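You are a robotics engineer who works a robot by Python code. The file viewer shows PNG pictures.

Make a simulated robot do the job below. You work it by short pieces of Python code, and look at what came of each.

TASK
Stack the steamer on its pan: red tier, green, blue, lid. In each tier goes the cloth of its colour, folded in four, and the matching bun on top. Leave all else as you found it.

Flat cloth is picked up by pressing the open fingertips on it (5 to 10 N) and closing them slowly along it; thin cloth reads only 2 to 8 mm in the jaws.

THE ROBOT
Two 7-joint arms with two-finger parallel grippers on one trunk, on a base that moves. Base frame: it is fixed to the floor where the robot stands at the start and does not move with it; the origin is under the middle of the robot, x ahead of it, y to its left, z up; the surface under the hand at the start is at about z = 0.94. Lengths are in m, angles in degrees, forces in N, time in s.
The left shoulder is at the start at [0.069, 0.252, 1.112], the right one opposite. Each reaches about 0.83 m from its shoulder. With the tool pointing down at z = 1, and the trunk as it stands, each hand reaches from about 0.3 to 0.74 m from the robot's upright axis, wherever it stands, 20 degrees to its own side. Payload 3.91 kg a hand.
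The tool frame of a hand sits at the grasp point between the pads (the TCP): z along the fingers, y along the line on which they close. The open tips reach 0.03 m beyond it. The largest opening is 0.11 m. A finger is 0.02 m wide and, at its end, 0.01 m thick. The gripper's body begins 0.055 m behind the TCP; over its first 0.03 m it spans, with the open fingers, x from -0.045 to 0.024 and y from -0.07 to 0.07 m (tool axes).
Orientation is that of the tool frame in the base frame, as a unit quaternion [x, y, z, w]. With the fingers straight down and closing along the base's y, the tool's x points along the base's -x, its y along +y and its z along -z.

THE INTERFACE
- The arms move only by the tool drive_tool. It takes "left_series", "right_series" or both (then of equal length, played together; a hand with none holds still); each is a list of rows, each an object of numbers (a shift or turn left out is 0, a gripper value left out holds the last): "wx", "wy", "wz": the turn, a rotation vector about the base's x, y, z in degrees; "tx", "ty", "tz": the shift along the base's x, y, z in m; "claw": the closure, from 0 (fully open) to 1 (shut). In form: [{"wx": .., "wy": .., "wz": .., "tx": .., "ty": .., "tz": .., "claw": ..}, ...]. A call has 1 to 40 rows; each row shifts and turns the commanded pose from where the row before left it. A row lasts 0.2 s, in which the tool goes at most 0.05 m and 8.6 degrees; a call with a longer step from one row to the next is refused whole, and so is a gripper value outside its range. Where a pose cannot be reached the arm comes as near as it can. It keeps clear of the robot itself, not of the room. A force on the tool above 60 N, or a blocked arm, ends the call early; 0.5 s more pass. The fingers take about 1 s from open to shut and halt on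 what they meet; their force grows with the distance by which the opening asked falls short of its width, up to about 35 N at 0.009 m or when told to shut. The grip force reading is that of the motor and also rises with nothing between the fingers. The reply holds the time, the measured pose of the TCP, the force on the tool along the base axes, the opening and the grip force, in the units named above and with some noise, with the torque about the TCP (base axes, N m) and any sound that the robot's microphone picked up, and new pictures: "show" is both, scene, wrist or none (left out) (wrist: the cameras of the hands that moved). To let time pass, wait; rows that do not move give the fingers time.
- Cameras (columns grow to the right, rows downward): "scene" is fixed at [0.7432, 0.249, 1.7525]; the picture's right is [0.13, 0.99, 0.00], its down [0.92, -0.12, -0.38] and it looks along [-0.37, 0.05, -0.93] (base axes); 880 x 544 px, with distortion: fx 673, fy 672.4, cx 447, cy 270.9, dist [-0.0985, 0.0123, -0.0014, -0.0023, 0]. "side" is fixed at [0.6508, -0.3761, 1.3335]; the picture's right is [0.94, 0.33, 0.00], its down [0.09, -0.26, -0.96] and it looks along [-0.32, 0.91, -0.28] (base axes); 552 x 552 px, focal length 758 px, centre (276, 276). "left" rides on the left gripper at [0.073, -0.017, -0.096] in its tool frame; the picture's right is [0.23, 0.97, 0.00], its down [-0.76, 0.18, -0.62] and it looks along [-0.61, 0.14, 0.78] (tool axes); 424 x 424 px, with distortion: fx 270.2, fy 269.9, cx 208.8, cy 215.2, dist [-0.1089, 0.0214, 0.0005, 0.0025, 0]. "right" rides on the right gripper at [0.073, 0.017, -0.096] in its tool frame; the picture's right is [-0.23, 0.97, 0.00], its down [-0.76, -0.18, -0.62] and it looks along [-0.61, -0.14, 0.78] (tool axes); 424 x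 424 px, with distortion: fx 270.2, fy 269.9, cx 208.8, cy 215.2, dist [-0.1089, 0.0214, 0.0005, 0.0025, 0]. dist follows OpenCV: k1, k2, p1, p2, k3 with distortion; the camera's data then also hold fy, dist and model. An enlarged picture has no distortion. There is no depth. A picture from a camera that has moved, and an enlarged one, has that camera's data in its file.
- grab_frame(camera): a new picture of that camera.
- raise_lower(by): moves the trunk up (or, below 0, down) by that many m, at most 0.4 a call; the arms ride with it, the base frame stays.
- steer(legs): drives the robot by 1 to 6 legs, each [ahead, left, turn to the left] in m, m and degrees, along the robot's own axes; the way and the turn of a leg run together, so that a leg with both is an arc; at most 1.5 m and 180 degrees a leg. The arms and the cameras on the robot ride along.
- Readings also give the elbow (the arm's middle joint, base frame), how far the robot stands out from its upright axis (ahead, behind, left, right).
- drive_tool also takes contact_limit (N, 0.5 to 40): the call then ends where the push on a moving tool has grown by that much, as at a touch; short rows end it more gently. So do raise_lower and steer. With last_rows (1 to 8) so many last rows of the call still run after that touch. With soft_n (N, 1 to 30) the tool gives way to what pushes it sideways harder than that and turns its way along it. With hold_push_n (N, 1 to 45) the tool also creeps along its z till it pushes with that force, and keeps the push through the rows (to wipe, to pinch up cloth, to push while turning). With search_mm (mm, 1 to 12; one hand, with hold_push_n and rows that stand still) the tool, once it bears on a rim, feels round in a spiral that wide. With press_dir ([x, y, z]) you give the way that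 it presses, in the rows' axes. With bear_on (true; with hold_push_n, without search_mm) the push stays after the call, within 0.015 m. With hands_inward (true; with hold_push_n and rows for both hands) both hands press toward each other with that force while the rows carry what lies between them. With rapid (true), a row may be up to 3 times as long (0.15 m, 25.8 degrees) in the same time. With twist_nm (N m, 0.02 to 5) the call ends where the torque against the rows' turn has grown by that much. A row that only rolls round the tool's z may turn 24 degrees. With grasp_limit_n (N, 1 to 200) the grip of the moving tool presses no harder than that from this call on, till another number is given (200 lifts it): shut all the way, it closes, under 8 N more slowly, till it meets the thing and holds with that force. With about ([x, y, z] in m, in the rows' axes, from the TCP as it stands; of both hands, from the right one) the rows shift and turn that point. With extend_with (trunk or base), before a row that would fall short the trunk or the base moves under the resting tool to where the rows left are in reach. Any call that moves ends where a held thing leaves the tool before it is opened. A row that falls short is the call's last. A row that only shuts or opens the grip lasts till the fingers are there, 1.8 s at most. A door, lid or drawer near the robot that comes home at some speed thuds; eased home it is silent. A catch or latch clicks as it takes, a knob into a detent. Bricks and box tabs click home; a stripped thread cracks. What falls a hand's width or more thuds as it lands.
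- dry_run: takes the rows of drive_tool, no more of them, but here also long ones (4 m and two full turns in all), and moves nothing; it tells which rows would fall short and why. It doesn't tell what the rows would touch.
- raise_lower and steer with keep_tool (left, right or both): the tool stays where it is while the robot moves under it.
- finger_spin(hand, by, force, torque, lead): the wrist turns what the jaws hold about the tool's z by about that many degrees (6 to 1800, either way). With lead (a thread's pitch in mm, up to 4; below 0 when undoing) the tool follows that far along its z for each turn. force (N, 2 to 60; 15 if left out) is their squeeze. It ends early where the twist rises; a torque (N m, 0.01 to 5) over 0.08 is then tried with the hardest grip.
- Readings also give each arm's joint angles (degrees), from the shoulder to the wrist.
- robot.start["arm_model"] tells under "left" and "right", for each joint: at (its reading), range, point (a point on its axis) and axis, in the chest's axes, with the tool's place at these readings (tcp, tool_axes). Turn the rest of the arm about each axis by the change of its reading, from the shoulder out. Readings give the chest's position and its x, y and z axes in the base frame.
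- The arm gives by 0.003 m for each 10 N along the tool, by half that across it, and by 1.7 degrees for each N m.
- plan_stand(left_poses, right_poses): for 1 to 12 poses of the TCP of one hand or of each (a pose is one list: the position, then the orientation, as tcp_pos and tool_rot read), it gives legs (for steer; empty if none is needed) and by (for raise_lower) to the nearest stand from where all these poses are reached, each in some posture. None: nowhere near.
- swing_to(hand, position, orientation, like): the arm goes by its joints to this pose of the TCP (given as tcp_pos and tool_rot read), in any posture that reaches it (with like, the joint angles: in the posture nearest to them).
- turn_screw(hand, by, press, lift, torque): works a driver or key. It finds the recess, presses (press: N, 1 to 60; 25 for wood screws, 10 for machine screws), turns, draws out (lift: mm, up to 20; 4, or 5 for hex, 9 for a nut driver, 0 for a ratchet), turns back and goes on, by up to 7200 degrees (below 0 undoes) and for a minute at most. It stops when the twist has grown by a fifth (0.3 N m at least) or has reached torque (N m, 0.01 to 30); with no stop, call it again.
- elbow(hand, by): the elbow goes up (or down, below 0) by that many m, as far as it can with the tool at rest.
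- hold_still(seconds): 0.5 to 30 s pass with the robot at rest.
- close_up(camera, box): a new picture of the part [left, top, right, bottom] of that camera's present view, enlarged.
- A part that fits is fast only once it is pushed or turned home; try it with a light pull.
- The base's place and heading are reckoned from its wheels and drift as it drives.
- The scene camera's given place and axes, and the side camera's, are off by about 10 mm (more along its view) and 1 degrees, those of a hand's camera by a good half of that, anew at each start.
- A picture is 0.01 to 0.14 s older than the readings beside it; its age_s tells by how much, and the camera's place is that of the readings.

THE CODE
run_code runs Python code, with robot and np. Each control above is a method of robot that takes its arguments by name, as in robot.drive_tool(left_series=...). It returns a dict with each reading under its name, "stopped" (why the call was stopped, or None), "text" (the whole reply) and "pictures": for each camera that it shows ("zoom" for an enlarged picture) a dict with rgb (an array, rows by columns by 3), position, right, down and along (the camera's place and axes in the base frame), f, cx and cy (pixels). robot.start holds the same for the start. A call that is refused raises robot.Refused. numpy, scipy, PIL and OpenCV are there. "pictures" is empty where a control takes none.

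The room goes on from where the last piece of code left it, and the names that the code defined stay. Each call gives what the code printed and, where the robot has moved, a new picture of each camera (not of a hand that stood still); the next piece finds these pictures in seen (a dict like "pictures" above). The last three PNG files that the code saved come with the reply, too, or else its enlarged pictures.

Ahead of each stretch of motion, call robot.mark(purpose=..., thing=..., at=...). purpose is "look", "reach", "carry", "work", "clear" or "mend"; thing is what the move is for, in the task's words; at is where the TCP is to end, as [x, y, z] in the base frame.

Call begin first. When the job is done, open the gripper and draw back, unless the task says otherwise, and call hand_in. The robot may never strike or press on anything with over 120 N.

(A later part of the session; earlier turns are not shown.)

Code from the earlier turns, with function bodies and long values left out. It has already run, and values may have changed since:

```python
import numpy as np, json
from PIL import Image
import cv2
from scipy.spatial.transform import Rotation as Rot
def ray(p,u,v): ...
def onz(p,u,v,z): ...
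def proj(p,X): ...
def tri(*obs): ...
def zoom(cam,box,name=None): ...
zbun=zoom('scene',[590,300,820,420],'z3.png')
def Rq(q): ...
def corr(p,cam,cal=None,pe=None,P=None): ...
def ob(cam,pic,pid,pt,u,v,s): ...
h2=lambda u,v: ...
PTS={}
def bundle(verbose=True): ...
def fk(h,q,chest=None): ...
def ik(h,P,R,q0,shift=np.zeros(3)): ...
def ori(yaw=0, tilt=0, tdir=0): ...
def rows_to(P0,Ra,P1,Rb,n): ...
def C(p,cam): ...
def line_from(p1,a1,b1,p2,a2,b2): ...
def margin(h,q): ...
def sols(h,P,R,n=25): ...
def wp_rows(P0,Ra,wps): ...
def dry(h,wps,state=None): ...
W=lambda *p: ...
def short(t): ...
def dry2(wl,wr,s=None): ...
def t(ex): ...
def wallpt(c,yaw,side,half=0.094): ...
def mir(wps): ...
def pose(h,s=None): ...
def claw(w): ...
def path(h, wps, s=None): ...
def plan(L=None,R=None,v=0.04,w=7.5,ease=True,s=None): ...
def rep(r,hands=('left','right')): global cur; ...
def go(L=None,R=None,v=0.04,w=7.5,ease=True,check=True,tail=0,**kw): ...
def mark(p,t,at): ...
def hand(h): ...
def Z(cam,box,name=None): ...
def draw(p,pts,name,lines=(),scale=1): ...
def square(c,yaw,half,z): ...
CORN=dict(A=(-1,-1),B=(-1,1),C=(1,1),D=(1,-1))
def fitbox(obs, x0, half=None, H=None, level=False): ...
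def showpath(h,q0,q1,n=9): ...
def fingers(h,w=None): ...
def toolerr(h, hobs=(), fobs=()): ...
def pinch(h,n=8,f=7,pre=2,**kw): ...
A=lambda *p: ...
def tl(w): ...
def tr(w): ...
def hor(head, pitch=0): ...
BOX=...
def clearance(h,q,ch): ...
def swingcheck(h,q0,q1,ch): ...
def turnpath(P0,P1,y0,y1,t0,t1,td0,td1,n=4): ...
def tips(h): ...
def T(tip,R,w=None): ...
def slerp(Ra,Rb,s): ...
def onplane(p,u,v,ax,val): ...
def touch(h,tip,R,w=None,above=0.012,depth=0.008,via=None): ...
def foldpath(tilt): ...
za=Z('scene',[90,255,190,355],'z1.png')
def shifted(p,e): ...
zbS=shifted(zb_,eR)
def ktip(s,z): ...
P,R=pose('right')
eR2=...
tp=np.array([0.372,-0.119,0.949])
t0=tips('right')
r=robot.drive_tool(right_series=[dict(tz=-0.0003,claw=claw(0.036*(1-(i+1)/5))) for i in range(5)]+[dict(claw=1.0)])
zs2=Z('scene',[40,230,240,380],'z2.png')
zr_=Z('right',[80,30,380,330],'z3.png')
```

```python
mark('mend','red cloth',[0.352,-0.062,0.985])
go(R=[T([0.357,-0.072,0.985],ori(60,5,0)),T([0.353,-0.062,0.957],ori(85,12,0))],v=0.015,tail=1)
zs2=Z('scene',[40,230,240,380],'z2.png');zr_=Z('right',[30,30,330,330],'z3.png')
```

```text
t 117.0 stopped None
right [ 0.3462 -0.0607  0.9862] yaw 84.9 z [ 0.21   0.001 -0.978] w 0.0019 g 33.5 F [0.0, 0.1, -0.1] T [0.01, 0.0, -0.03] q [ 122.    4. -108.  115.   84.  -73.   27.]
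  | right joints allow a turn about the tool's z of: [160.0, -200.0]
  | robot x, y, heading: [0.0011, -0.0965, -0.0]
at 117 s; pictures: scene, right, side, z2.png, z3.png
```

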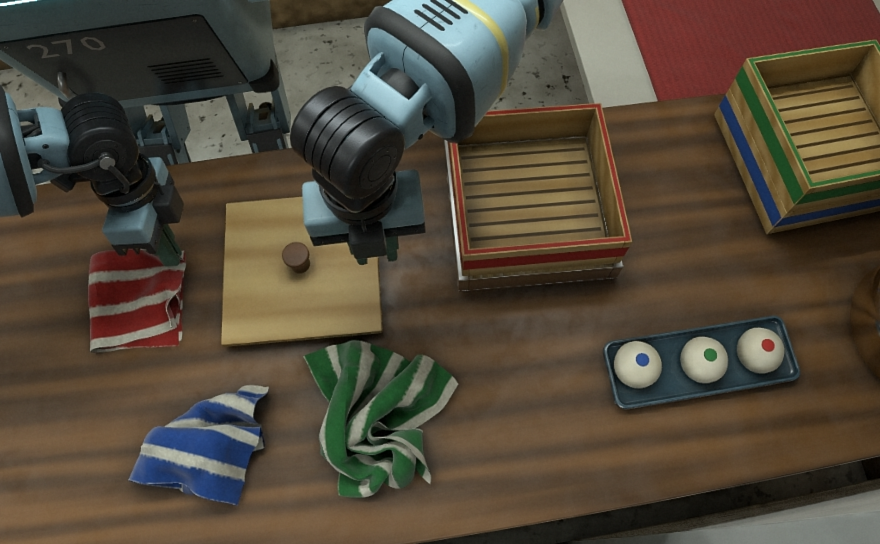

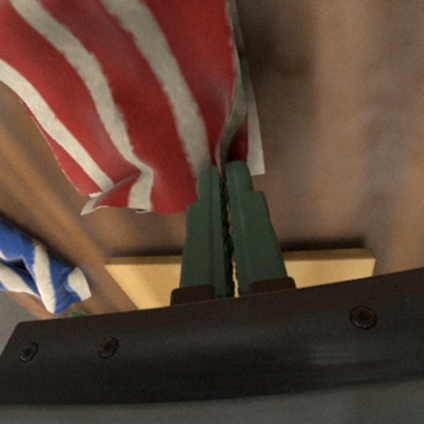

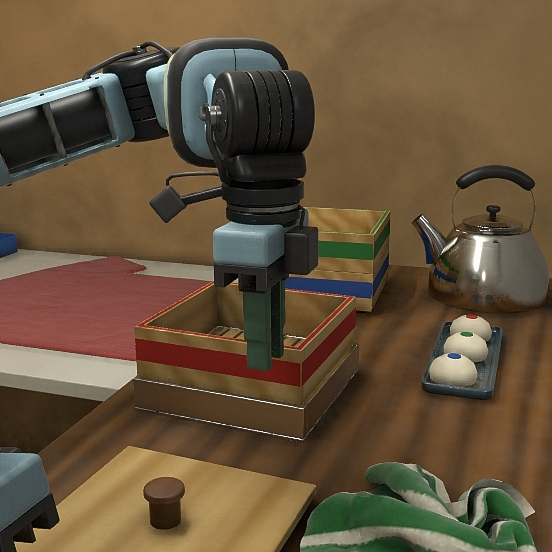

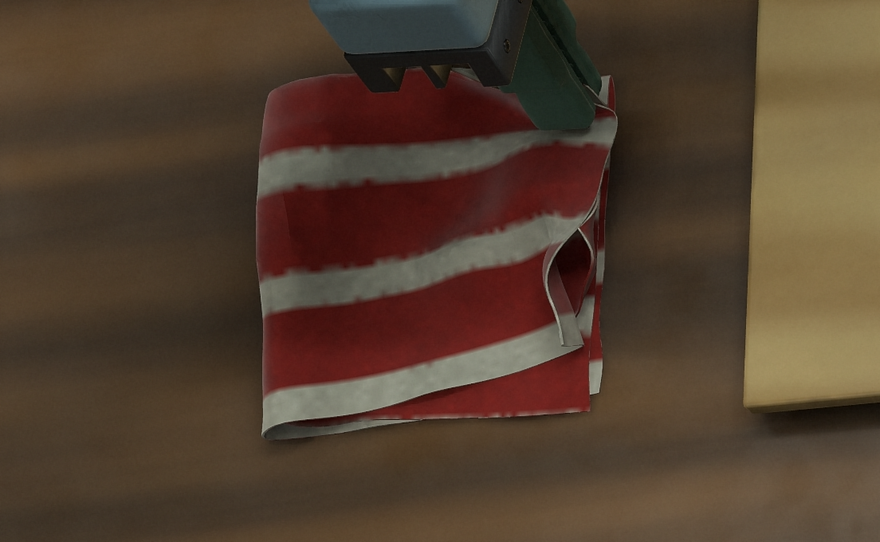

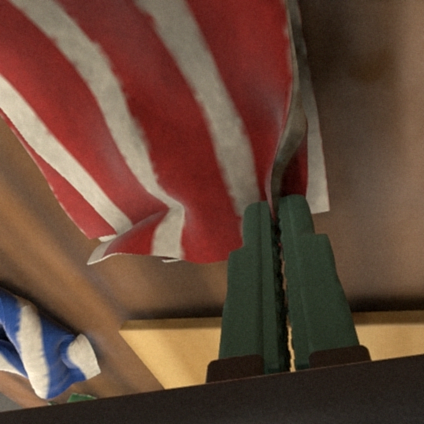

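```python
go(R=[T([0.361,-0.062,0.964],ori(88,18,0)),T([0.368,-0.062,0.957],ori(90,24,0))],v=0.01)
zs1=Z('scene',[40,230,240,380],'z1.png')
mark('clear','red cloth',[0.36,-0.33,1.1])
r=robot.drive_tool(right_series=[dict(tz=0.001,claw=claw(0.012)),dict(tz=0.001,claw=claw(0.024))]);cur=r
go(R=[T([0.345,-0.062,0.966],ori(90,18,0)),T([0.325,-0.07,0.995],ori(85,8,0)),T([0.35,-0.2,1.06],ori(45)),T([0.37,-0.36,1.07],ori(10))],v=0.032,w=8)
zs2=Z('scene',[40,230,240,380],'z2.png')
```

```text
t 117.9 stopped None
right [ 0.3562 -0.062   0.985 ] yaw 89.9 z [ 0.4   -0.002 -0.917] w 0.0019 g 33.3 F [-0.1, -0.4, -0.2] T [0.07, 0.0, 0.0] q [ 125.    1. -112.  119.   73.  -74.   32.]
  | right joints allow a turn about the tool's z of: [160.0, -210.0]
  | robot x, y, heading: [0.0011, -0.0965, -0.0]
t 122.0 stopped None
right [ 0.37   -0.3605  1.0997] yaw 10.1 z [-0.002  0.004 -1.   ] w 0.024 g 0.0 F [-0.1, 0.1, -0.1] T [0.0, -0.01, -0.01] q [ 136.   60. -107.  127.  106.  -88.   54.]
  | right joints allow a turn about the tool's z of: [120.0, -230.0]
  | robot x, y, heading: [0.0011, -0.0965, -0.0]
at 122 s; pictures: scene, right, side, z1.png, z2.png
```

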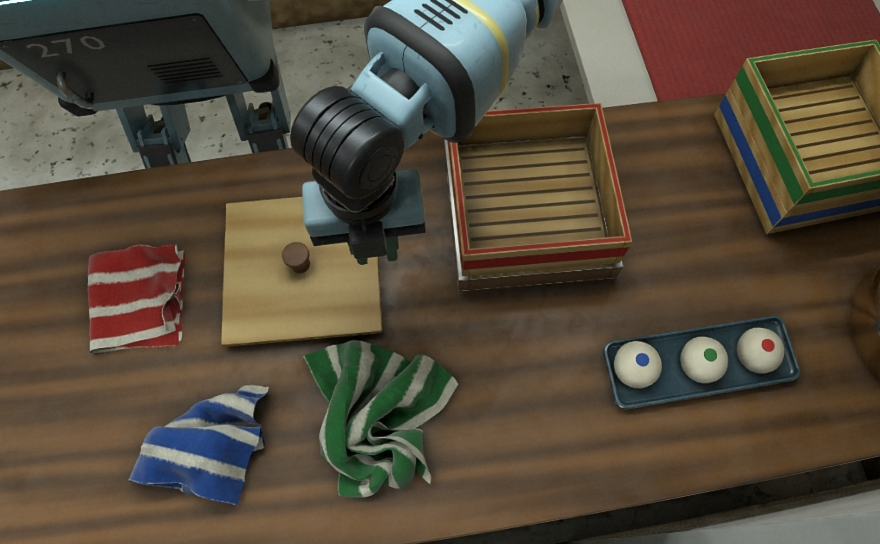

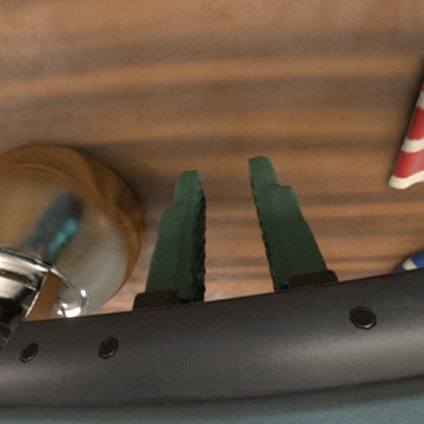

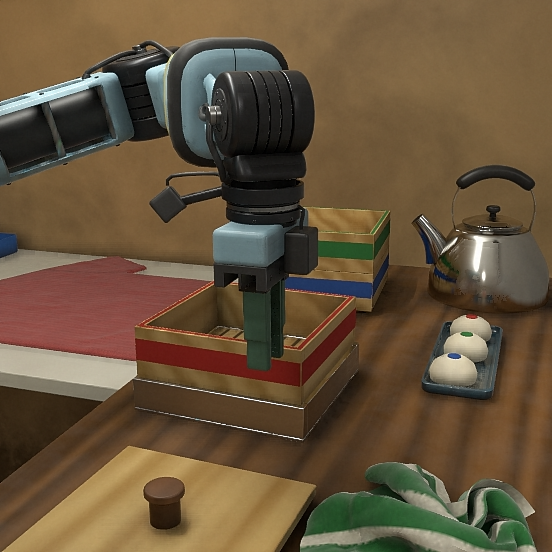

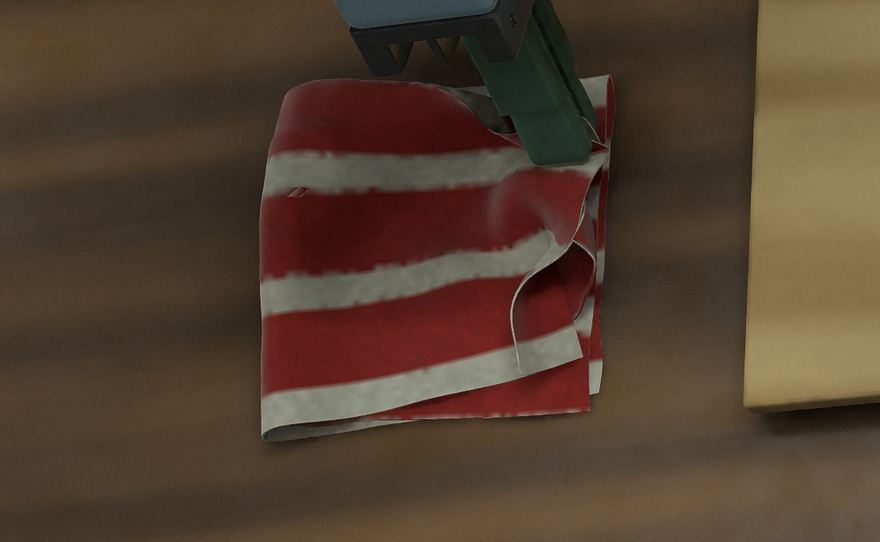

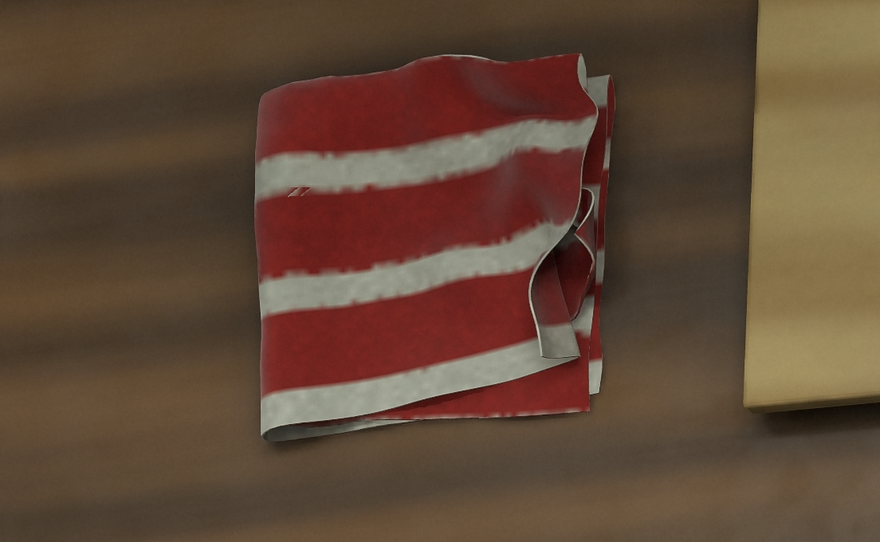

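```python
hr=hand('right');Image.fromarray(cv2.resize(hr['rgb'],None,fx=2,fy=2)).save('z1.png')
for uv,z in (((142,230),0.96),((60,146),0.96),((0,160),0.96),((110,290),0.96),((30,275),1.06),((75,300),1.04)): print(uv,onz(hr,*uv,z))
for nm,uv in dict(spN=(258,100),spM=(258,270),spF=(263,438),LN=(612,76),LF=(601,392)).items(): print(nm,onz(zs2,*uv,0.952))
print(cur['right_elbow'])
print(short(dry('left',[([0.41,0.0,1.06],ori(0)),([0.396,-0.178,1.02],ori(0)),([0.396,-0.178,0.97],ori(0)),([0.396,-0.16,1.12],ori(0)),([0.36,0.06,1.22],ori(0))])))
```

```text
(142, 230) [ 0.4954 -0.4504  0.96  ]
(60, 146) [ 0.3894 -0.5072  0.96  ]
(0, 160) [ 0.3978 -0.5757  0.96  ]
(110, 290) [ 0.6049 -0.5205  0.96  ]
(30, 275) [ 0.4511 -0.5126  1.06  ]
(75, 300) [ 0.513  -0.5066  1.04  ]
spN [ 0.3282 -0.1747  0.952 ]
spM [ 0.3961 -0.1697  0.952 ]
spF [ 0.4595 -0.1633  0.952 ]
LN [ 0.336  -0.0453  0.952 ]
LF [ 0.4586 -0.047   0.952 ]
[0.2111, -0.6251, 1.2909]
ok
at 122 s; pictures: scene, side, z1.png
```

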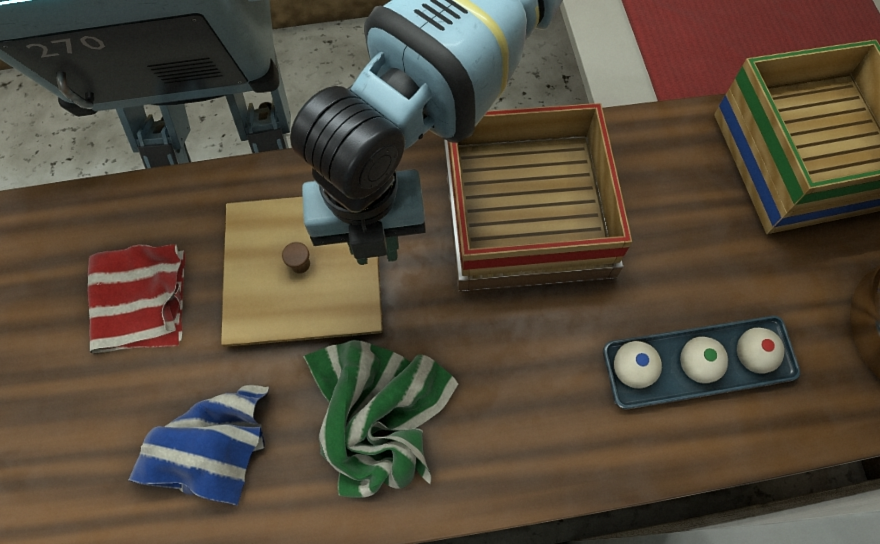

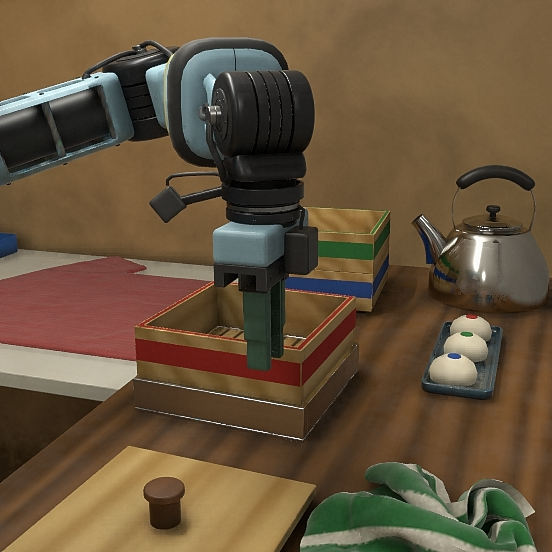

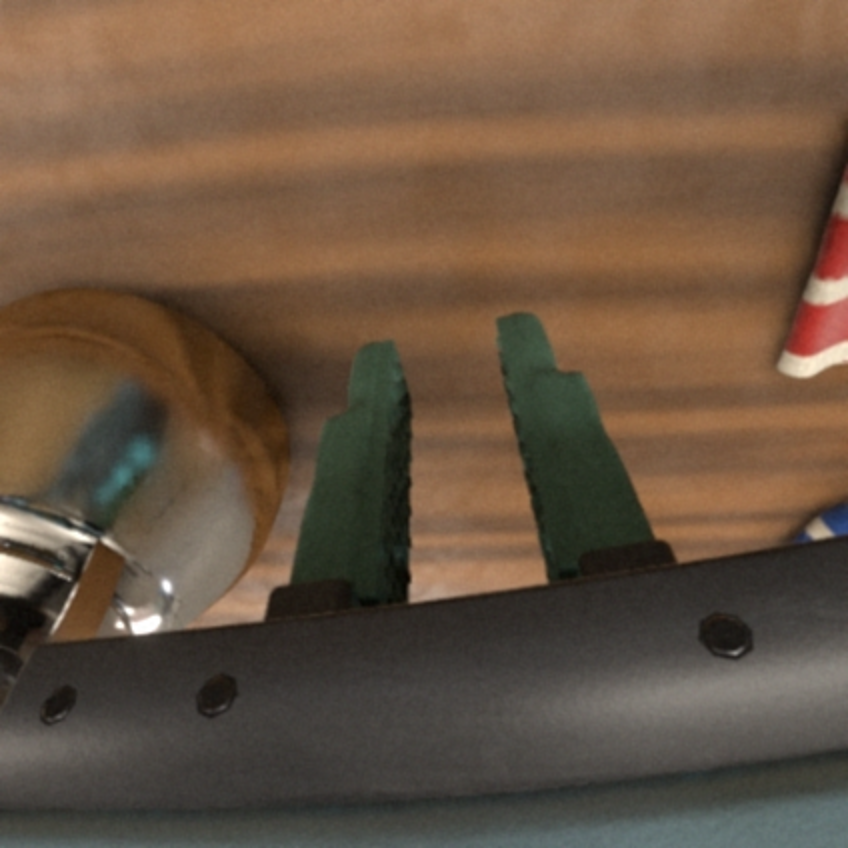

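```python
BOX.append(([.385,-.64,.9],[.58,-.445,1.16]))
mark('reach','red cloth',[0.396,-0.158,0.975])
go(L=[T([0.41,0.0,1.045],ori(3),0.034),T([0.398,-0.145,1.0],ori(5)),T([0.397,-0.158,0.975],ori(5))],v=0.04)
zl=Z('left',[60,30,360,330],'z3.png');zs2=Z('scene',[40,230,240,380],'z2.png')
```

```text
t 124.7 stopped None
left [ 0.3966 -0.1587  1.0046] yaw 5.2 z [-0.     0.006 -1.   ] w 0.0338 g 0.1 F [-0.2, 0.3, 0.4] T [-0.05, -0.02, 0.01] q [ 124.    1. -109.   96.  -75.   71.  -86.]
  | left joints allow a turn about the tool's z of: [80.0, -190.0]
  | robot x, y, heading: [0.0011, -0.0965, -0.0]
at 125 s; pictures: scene, left, side, z3.png, z2.png
```

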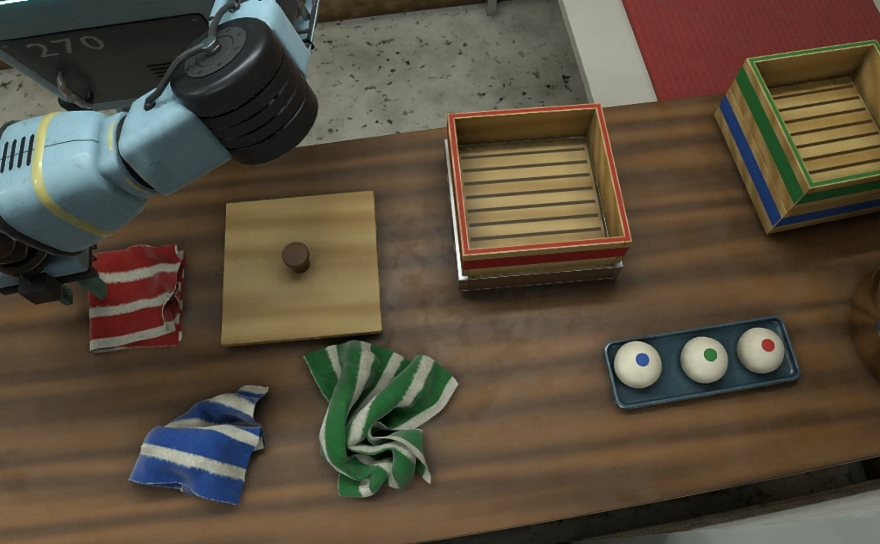

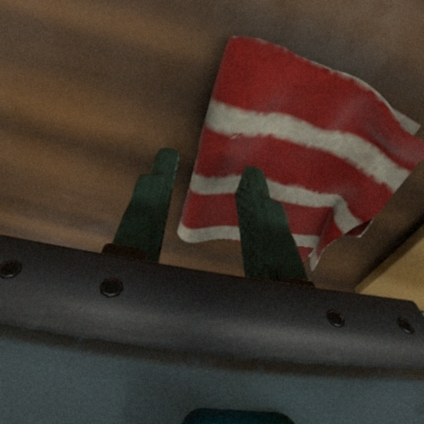

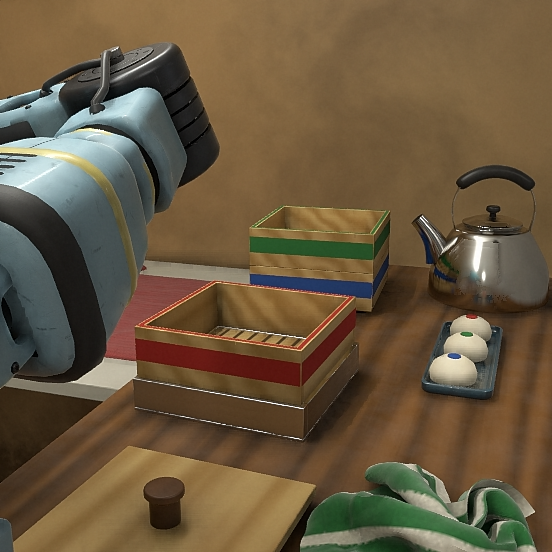

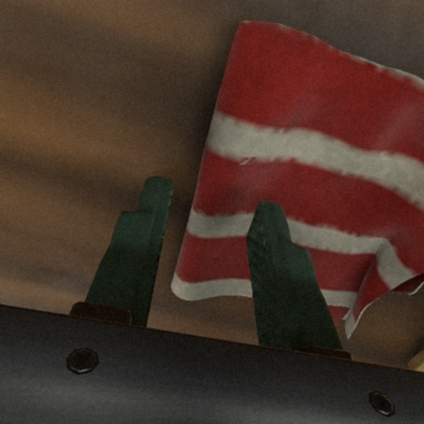

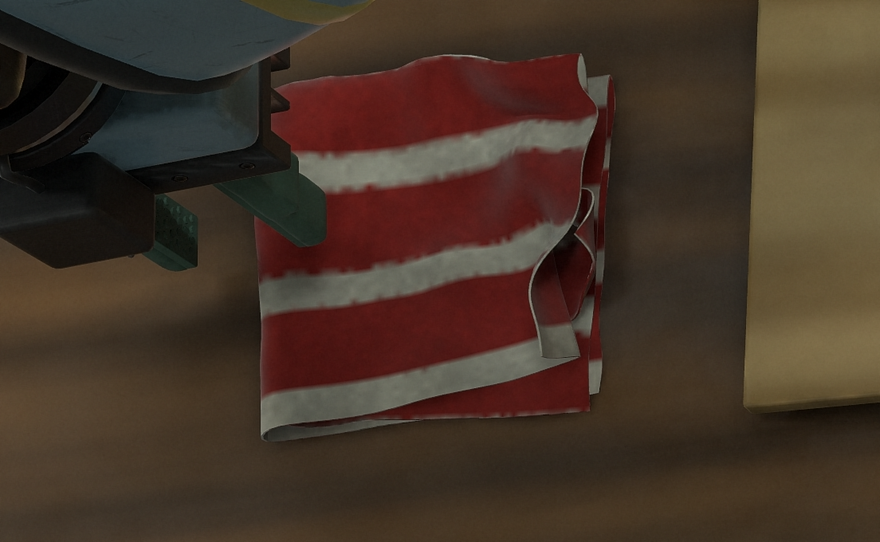

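```python
for uv in ((240,22),(212,115),(192,210),(172,287)): print(onz(zl,*uv,0.952))
w=cur['left_gripper_width']
eL=toolerr('left',[(zl,[0.4595,-0.1633,0.952],172,289),(zl,onz(zs2,260,278,0.954),191,210),(zl,onz(zs2,302,190,0.958),246,160)],[(zs2,[-0.009,-w/2,0.03],198,267),(zs2,[0.009,-w/2,0.03],198,215)])
```

```text
[ 0.3355 -0.1688  0.952 ]
[ 0.3677 -0.1681  0.952 ]
[ 0.4119 -0.1631  0.952 ]
[ 0.4634 -0.1595  0.952 ]
e [-0.0074 -0.0042 -0.001 ] res mm [-0.6  2.   1.3 -2.2  1.2 -0.8  0.6 -1.9  0.5  0.1]
at 125 s; pictures: none, as the robot has not moved
```

```python
def pinch2(h,shift,n=7,f=6,pre=2):
    w0=cur[h+'_gripper_width'];s=np.array(shift,float)/n
    rows=[dict(tz=0.0) for _ in range(pre)]+[dict(tx=float(s[0]),ty=float(s[1]),claw=claw(w0*(1-(i+1)/n))) for i in range(n)]
    r=robot.drive_tool(**{h+'_series':rows},hold_push_n=f);rep(r,[h]);return r
mark('reach','red cloth',[0.40,-0.155,0.974])
go(L=[T([0.40,-0.1548,0.962],ori(5)),T([0.40,-0.1548,0.936],ori(5))],v=0.006,contact_limit=3,check=False,ease=False)
mark('work','red cloth',[0.40,-0.14,0.974])
pinch2('left',[-0.0012,0.014,0])
z1_=Z('left',[60,30,360,330],'z1.png')
z0=tips('left')
go(L=[T(z0+[0,0.002,0.02],ori(5)),T(z0+[0,0.02,0.06],ori(5))],v=0.015,tail=1)
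zl=Z('left',[60,30,360,330],'z3.png');zs2=Z('scene',[40,230,240,380],'z2.png')
```

```text
t 126.7 stopped stopped in row 7 (left hand): the force on the tool changed by as much as was asked; the commanded pose now lies on the row's line, as far along as the tool got
left [ 0.4004 -0.1545  0.9767] yaw 5.2 z [-0.002 -0.002 -1.   ] w 0.0338 g 0.0 F [0.2, 0.0, 1.3] T [0.03, 0.0, -0.01] q [ 121.    1. -111.   95.  -78.   68.  -86.]
  | left joints allow a turn about the tool's z of: [80.0, -220.0]
  | robot x, y, heading: [0.0012, -0.0965, -0.0]
  | stopped in row 7 (left hand): the force on the tool changed by as much as was asked; the commanded pose now lies on the row's line, as far along as the tool got
t 128.9 stopped None
left [ 0.3988 -0.1417  0.9761] yaw 5.0 z [-0.002 -0.006 -1.   ] w 0.0089 g 35.0 F [-0.2, -1.7, 5.5] T [0.03, 0.01, 0.01] q [ 121.    4. -112.   98.  -79.   68.  -85.]
  | left joints allow a turn about the tool's z of: [80.0, -240.0]
  | robot x, y, heading: [0.0011, -0.0965, -0.0]
t 130.5 stopped None
left [ 0.3984 -0.1205  1.0341] yaw 4.9 z [-0.     0.002 -1.   ] w 0.0065 g 26.8 F [-0.1, -0.4, -0.3] T [0.05, -0.02, 0.02] q [ 126.    8. -107.  102.  -74.   73.  -87.]
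  | left joints allow a turn about the tool's z of: [80.0, -250.0]
  | robot x, y, heading: [0.0011, -0.0965, -0.0]
at 131 s; pictures: scene, left, side, z1.png, z3.png, z2.png
```

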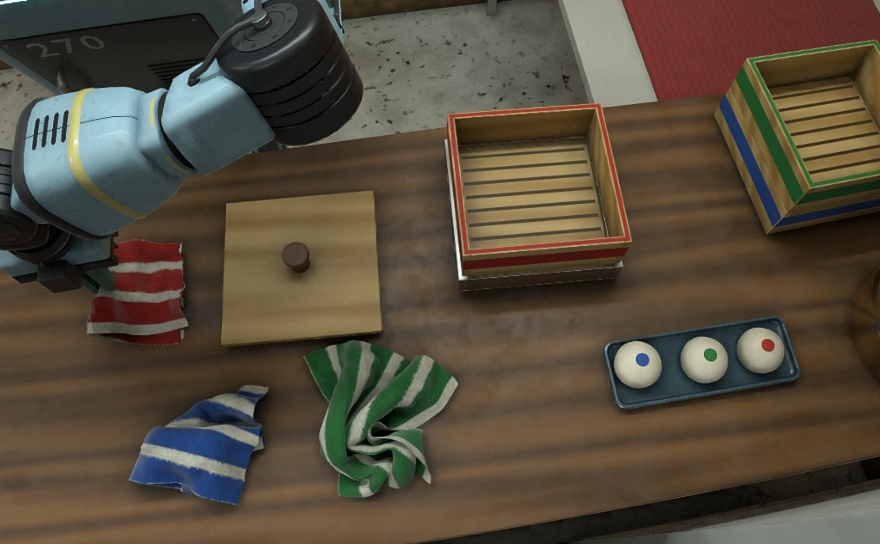

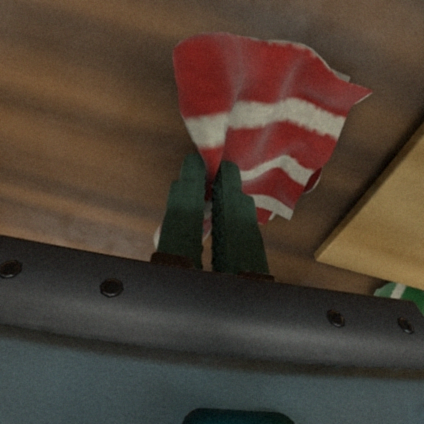

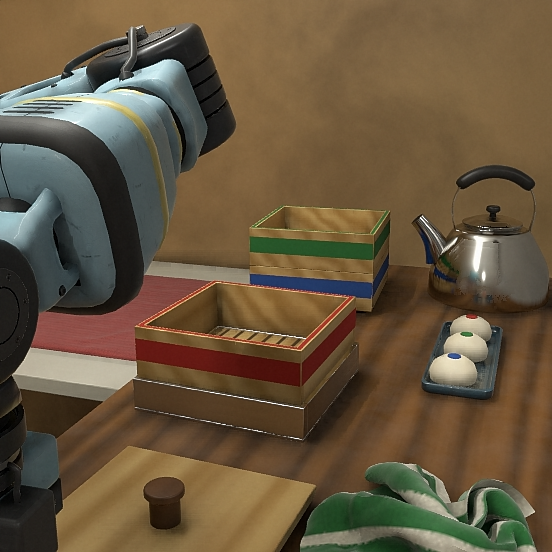

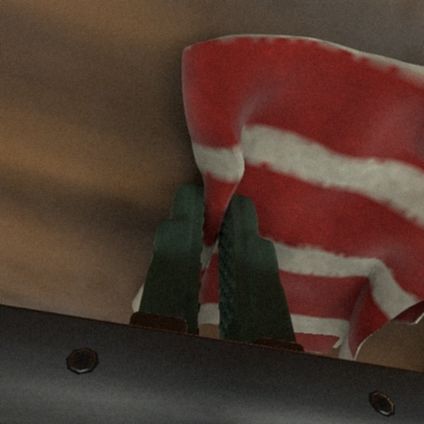

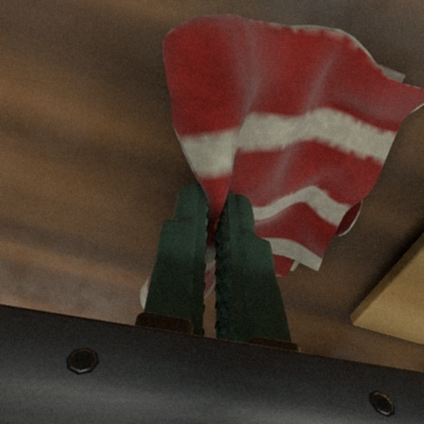

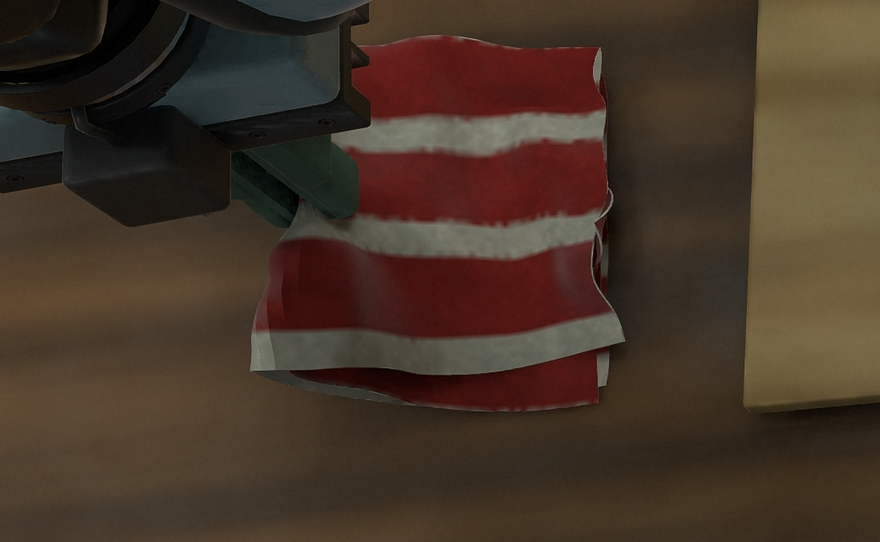

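```python
mark('carry','red cloth',[0.345,0.42,1.2])
go(L=[T([0.395,-0.085,1.06],ori(4)),T([0.375,-0.03,1.14],ori(1)),T([0.345,0.07,1.175],ori(-2.6))],v=0.028,tail=2)
zl=Z('left',[60,30,360,330],'z3.png');zs2=Z('side',[20,150,320,500],'z2.png')
```

```text
t 133.3 stopped None
left [0.3458 0.0693 1.2052] yaw -2.7 z [-0.    -0.002 -1.   ] w 0.0065 g 26.7 F [-0.2, -0.4, -0.1] T [0.05, -0.03, 0.01] q [ 144.   44.  -95.  121.  -58.   94. -105.]
  | left joints allow a turn about the tool's z of: [70.0, -290.0]
  | robot x, y, heading: [0.0011, -0.0965, -0.0]
at 135 s; pictures: scene, left, side, z3.png, z2.png
```

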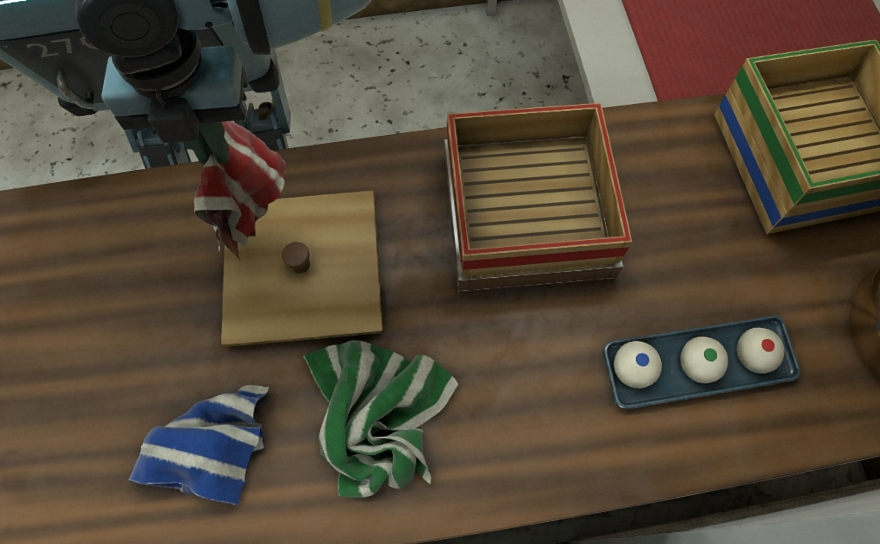

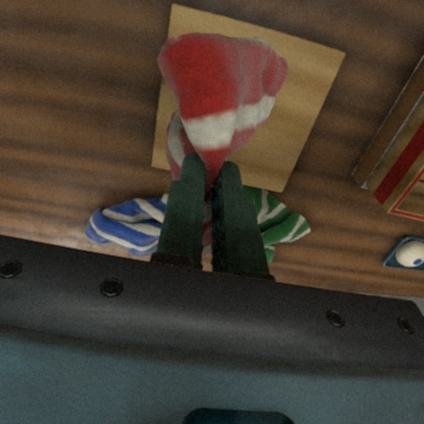

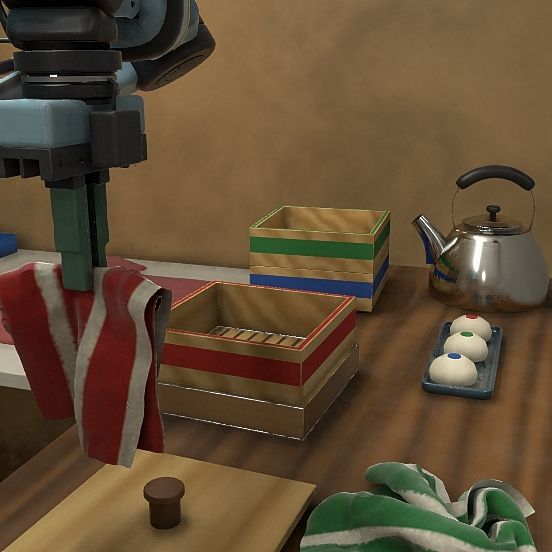

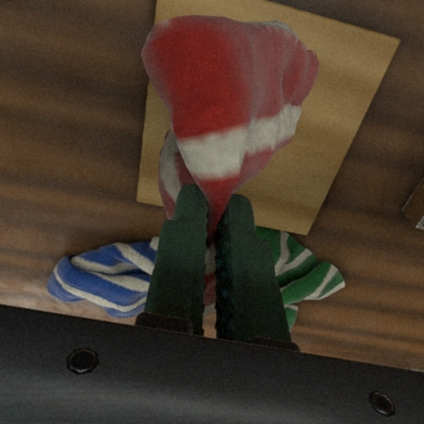

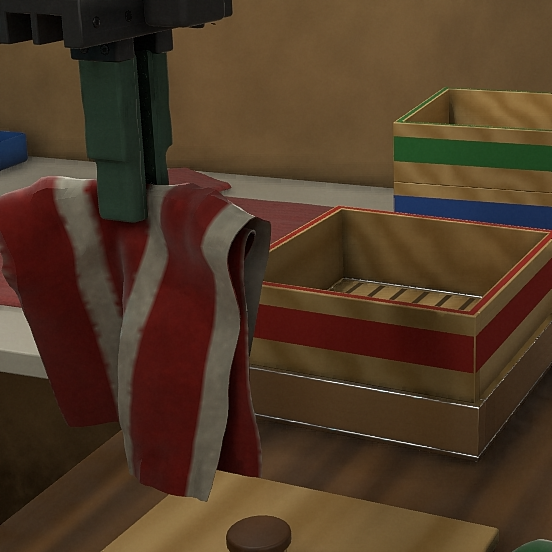

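```python
r=robot.steer(legs=[[0,0.347,0]]);rep(r)
zl=Z('left',[0,0,424,424],'z3.png');zs2=Z('side',[120,150,400,450],'z2.png');zs1=Z('scene',[420,40,680,300],'z1.png')
```

```text
t 138.4 stopped None
left [0.3456 0.4179 1.2052] yaw -2.7 z [-0.    -0.002 -1.   ] w 0.0065 g 26.9 F [-0.1, -0.4, -0.5] T [0.05, 0.0, 0.02] q [ 144.   44.  -95.  121.  -58.   94. -105.]
right [ 0.3703 -0.0119  1.0994] yaw 10.2 z [-0.004  0.004 -1.   ] w 0.024 g 0.0 F [-0.3, 0.4, -0.2] T [-0.04, -0.05, -0.01] q [ 136.   60. -107.  127.  106.  -88.   54.]
  | robot x, y, heading: [0.0012, 0.2488, -0.1]
at 141 s; pictures: scene, right, left, side, z3.png, z2.png, z1.png
```

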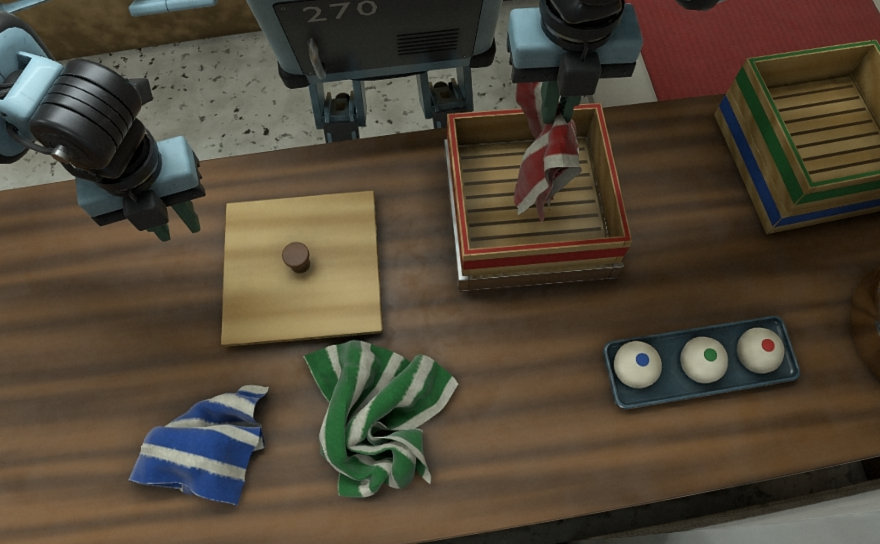

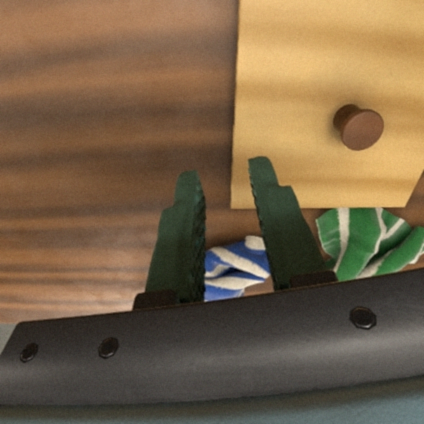

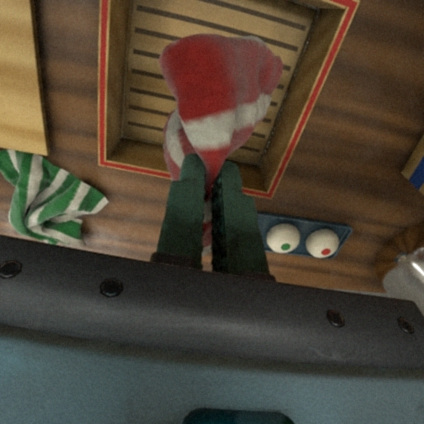

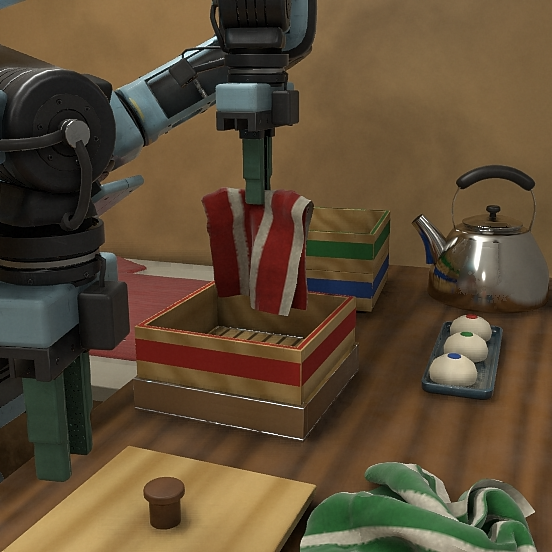

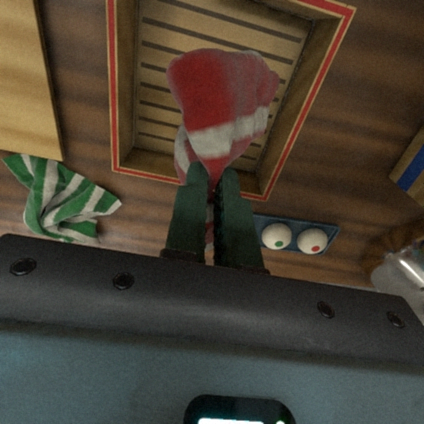

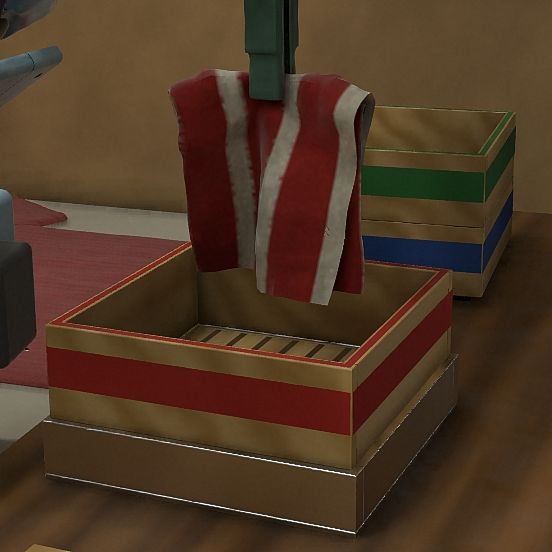

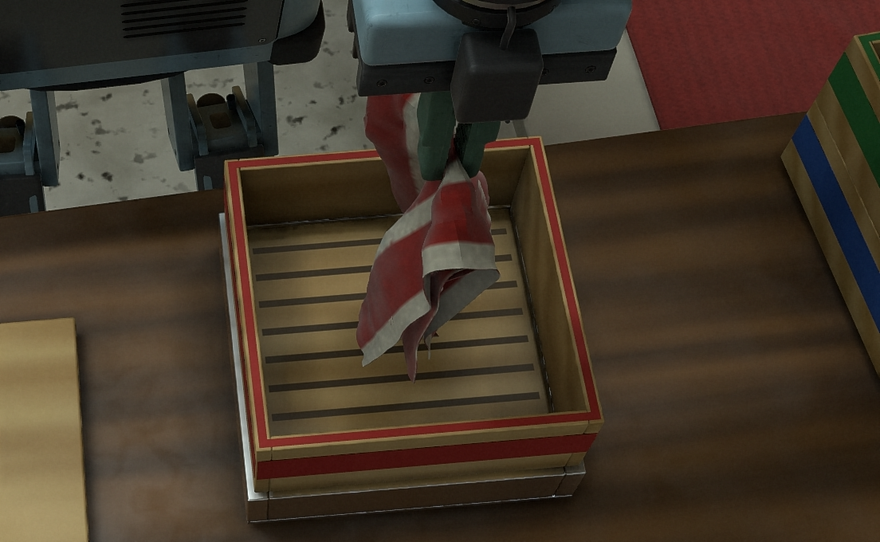

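```python
xt=fitbox([(zs1,'A',1,225,160),(zs1,'B',1,540,136),(zs1,'C',1,603,420),(zs1,'D',1,255,450),(zs2,'A',1,46,324),(zs2,'D',1,353,368),(zs2,'C',1,453,270),(zs2,'D',0,353,470)],[.34,.41,1.04,0,0,-2.6,.098,.06])
print('floor',tri((zs1,510,206),(zs2,197,324)))
def tcorner(x,c):
    s=CORN[c];return x[:3]+Rot.from_euler('xyz',x[3:6],degrees=True).apply([s[0]*x[6],s[1]*x[6],0])
eL=toolerr('left',[(zl,tcorner(xt,'B'),355,9),(zl,tcorner(xt,'C'),268,202),(zl,tcorner(xt,'D'),112,174)],[(zs2,[0,-0.012,0.03],266,100)])
print(tri((zs1,364,366),(zs2,326,305)),tri((zs1,413,381),(zs2,361,292)))
```

```text
fit [ 0.3397  0.4078  1.0447 -0.0058 -0.0838 -2.5072  0.098   0.0618] rms 0.79
floor (array([0.2535, 0.5009, 0.9836]), [0.0009850649000003907, 0.0009850649000001646])
e [ 0.0023 -0.0083 -0.002 ] res mm [ 2.4  1.3 -2.8  1.2 -0.8 -3.5 -1.3 -0.1]
(array([0.395 , 0.3725, 1.0557]), [0.0005921033388766532, 0.0005921033388766042]) (array([0.4091, 0.3976, 1.0576]), [0.0006976710319597369, 0.0006976710319597088])
at 141 s; pictures: none, as the robot has not moved
```

```python
def laypath(floor,e):
    pts=[((0.336,0.435,0.155),5),((0.338,0.474,0.124),15),((0.337,0.452,0.102),20),((0.335,0.405,0.066),18),((0.334,0.364,0.016),10)]
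    return [T(np.array([x,y,floor+z])-e,ori(-2.6,t_,87.4)) for (x,y,z),t_ in pts]
wl=laypath(0.9836,eL)
mark('carry','red cloth',wl[-1][0])
go(L=wl,v=0.016,tail=1)
zl=Z('left',[60,0,424,364],'z3.png');zs1=Z('scene',[420,80,660,300],'z1.png')
```

```text
t 145.5 stopped None
left [0.3311 0.3678 1.0307] yaw -2.5 z [ 0.008  0.179 -0.984] w 0.0065 g 26.7 F [0.0, 0.2, 0.1] T [-0.02, -0.01, 0.02] q [ 128.   27. -108.  128.  -80.   83.  -86.]
  | left joints allow a turn about the tool's z of: [80.0, -280.0]
  | robot x, y, heading: [0.0011, 0.2491, -0.1]
at 146 s; pictures: scene, left, side, z3.png, z1.png
```

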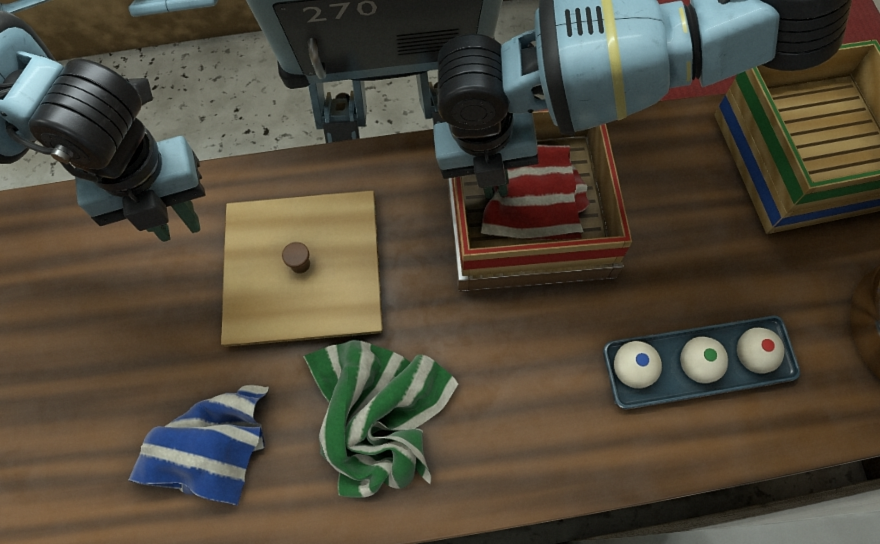

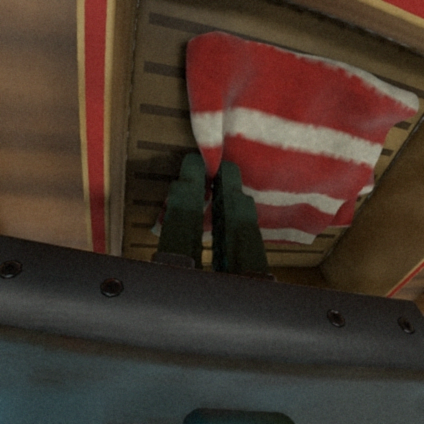

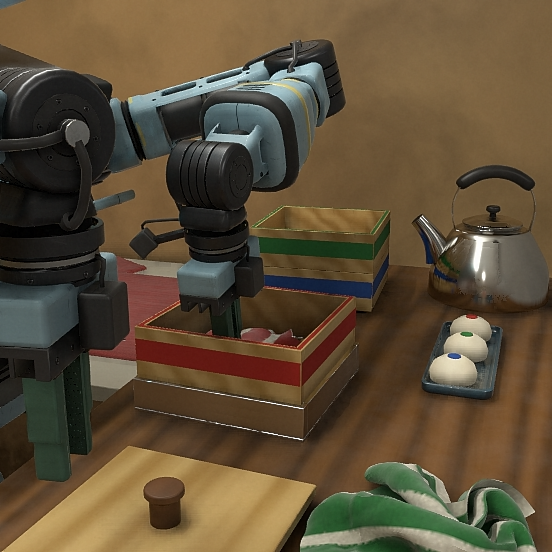

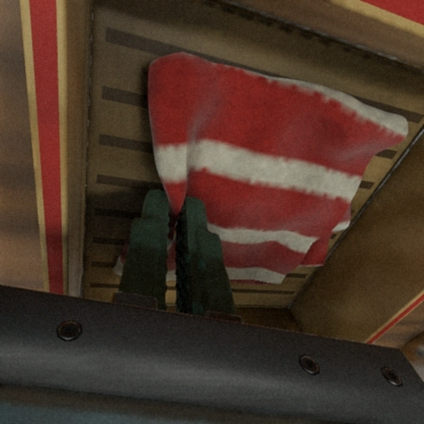

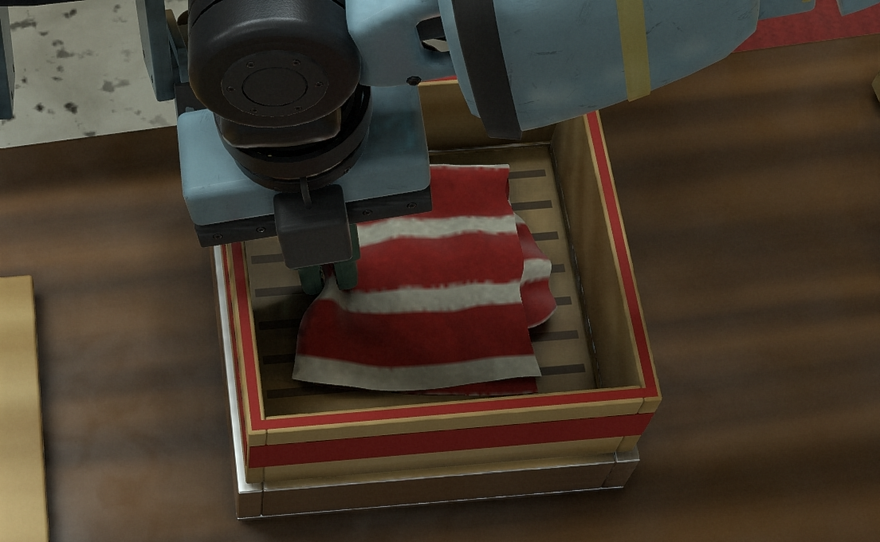

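```python
t0=tips('left')
mark('clear','red cloth',[0.36,0.40,1.12])
go(L=[T(t0+[0,-0.002,-0.007],ori(-2.6,8,87.4))],v=0.01)
r=robot.drive_tool(left_series=[dict(claw=claw(0.016)),dict(claw=claw(0.026))]);cur=r
go(L=[T(t0+[0,-0.006,0.025],ori(-2.6,4,87.4)),T(t0+[0.015,0.01,0.075],ori(0)),T([0.50,0.56,1.075],ori(15),0.07),T([0.555,0.645,1.03],ori(25),0.07)],v=0.04)
zs1=Z('scene',[430,90,650,290],'z1.png');zl=Z('left',[60,30,360,330],'z3.png')
def topview(p,x0,x1,y0,y1,z,name,res=4000,lines=()):
    xs=np.arange(x0,x1,1/res);ys=np.arange(y0,y1,1/res);X,Y=np.meshgrid(xs,ys,indexing='ij')
    uv=proj(p,np.c_[X.ravel(),Y.ravel(),np.full(X.size,z)]).astype(np.float32)
    im=cv2.remap(np.ascontiguousarray(p['rgb']),uv[:,0].reshape(X.shape),uv[:,1].reshape(X.shape),cv2.INTER_LINEAR)
    for x in np.arange(np.ceil(x0/0.02)*0.02,x1,0.02):
        v=int((x-x0)*res);cv2.line(im,(0,v),(12,v),(255,255,0),1);cv2.putText(im,'%.2f'%x,(14,v+4),0,0.38,(255,255,0),1)
    for y in np.arange(np.ceil(y0/0.02)*0.02,y1,0.02):
        u=int((y-y0)*res);cv2.line(im,(u,0),(u,12),(255,255,0),1);cv2.putText(im,'%.2f'%y,(u-14,24),0,0.38,(255,255,0),1)
    for L_ in lines:
        L_=np.array(L_);cv2.polylines(im,[np.round(np.c_[(L_[:,1]-y0)*res,(L_[:,0]-x0)*res]).astype(np.int32)],False,(0,255,255),1,cv2.LINE_AA)
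    Image.fromarray(im).save(name)
topview(C(zbun,'scene'),0.51,0.635,0.455,0.72,0.96,'z2.png',3500)
```

```text
t 146.2 stopped None
left [0.3312 0.3673 1.0257] yaw -2.5 z [ 0.003  0.136 -0.991] w 0.0065 g 26.8 F [-0.2, 0.1, 1.7] T [0.01, 0.03, 0.02] q [ 127.   29. -108.  129.  -82.   81.  -86.]
  | left joints allow a turn about the tool's z of: [80.0, -280.0]
  | robot x, y, heading: [0.0012, 0.2492, -0.1]
t 150.1 stopped None
left [0.5554 0.6455 1.0609] yaw 24.8 z [ 0.  0. -1.] w 0.0705 g 0.0 F [-0.3, -0.1, 0.0] T [0.01, -0.05, 0.0] q [ 124.   52. -107.   78.  -80.   87. -131.]
  | left joints allow a turn about the tool's z of: [40.0, -310.0]
  | robot x, y, heading: [0.0011, 0.2491, -0.1]
at 150 s; pictures: scene, left, side, z1.png, z3.png, z2.png
```

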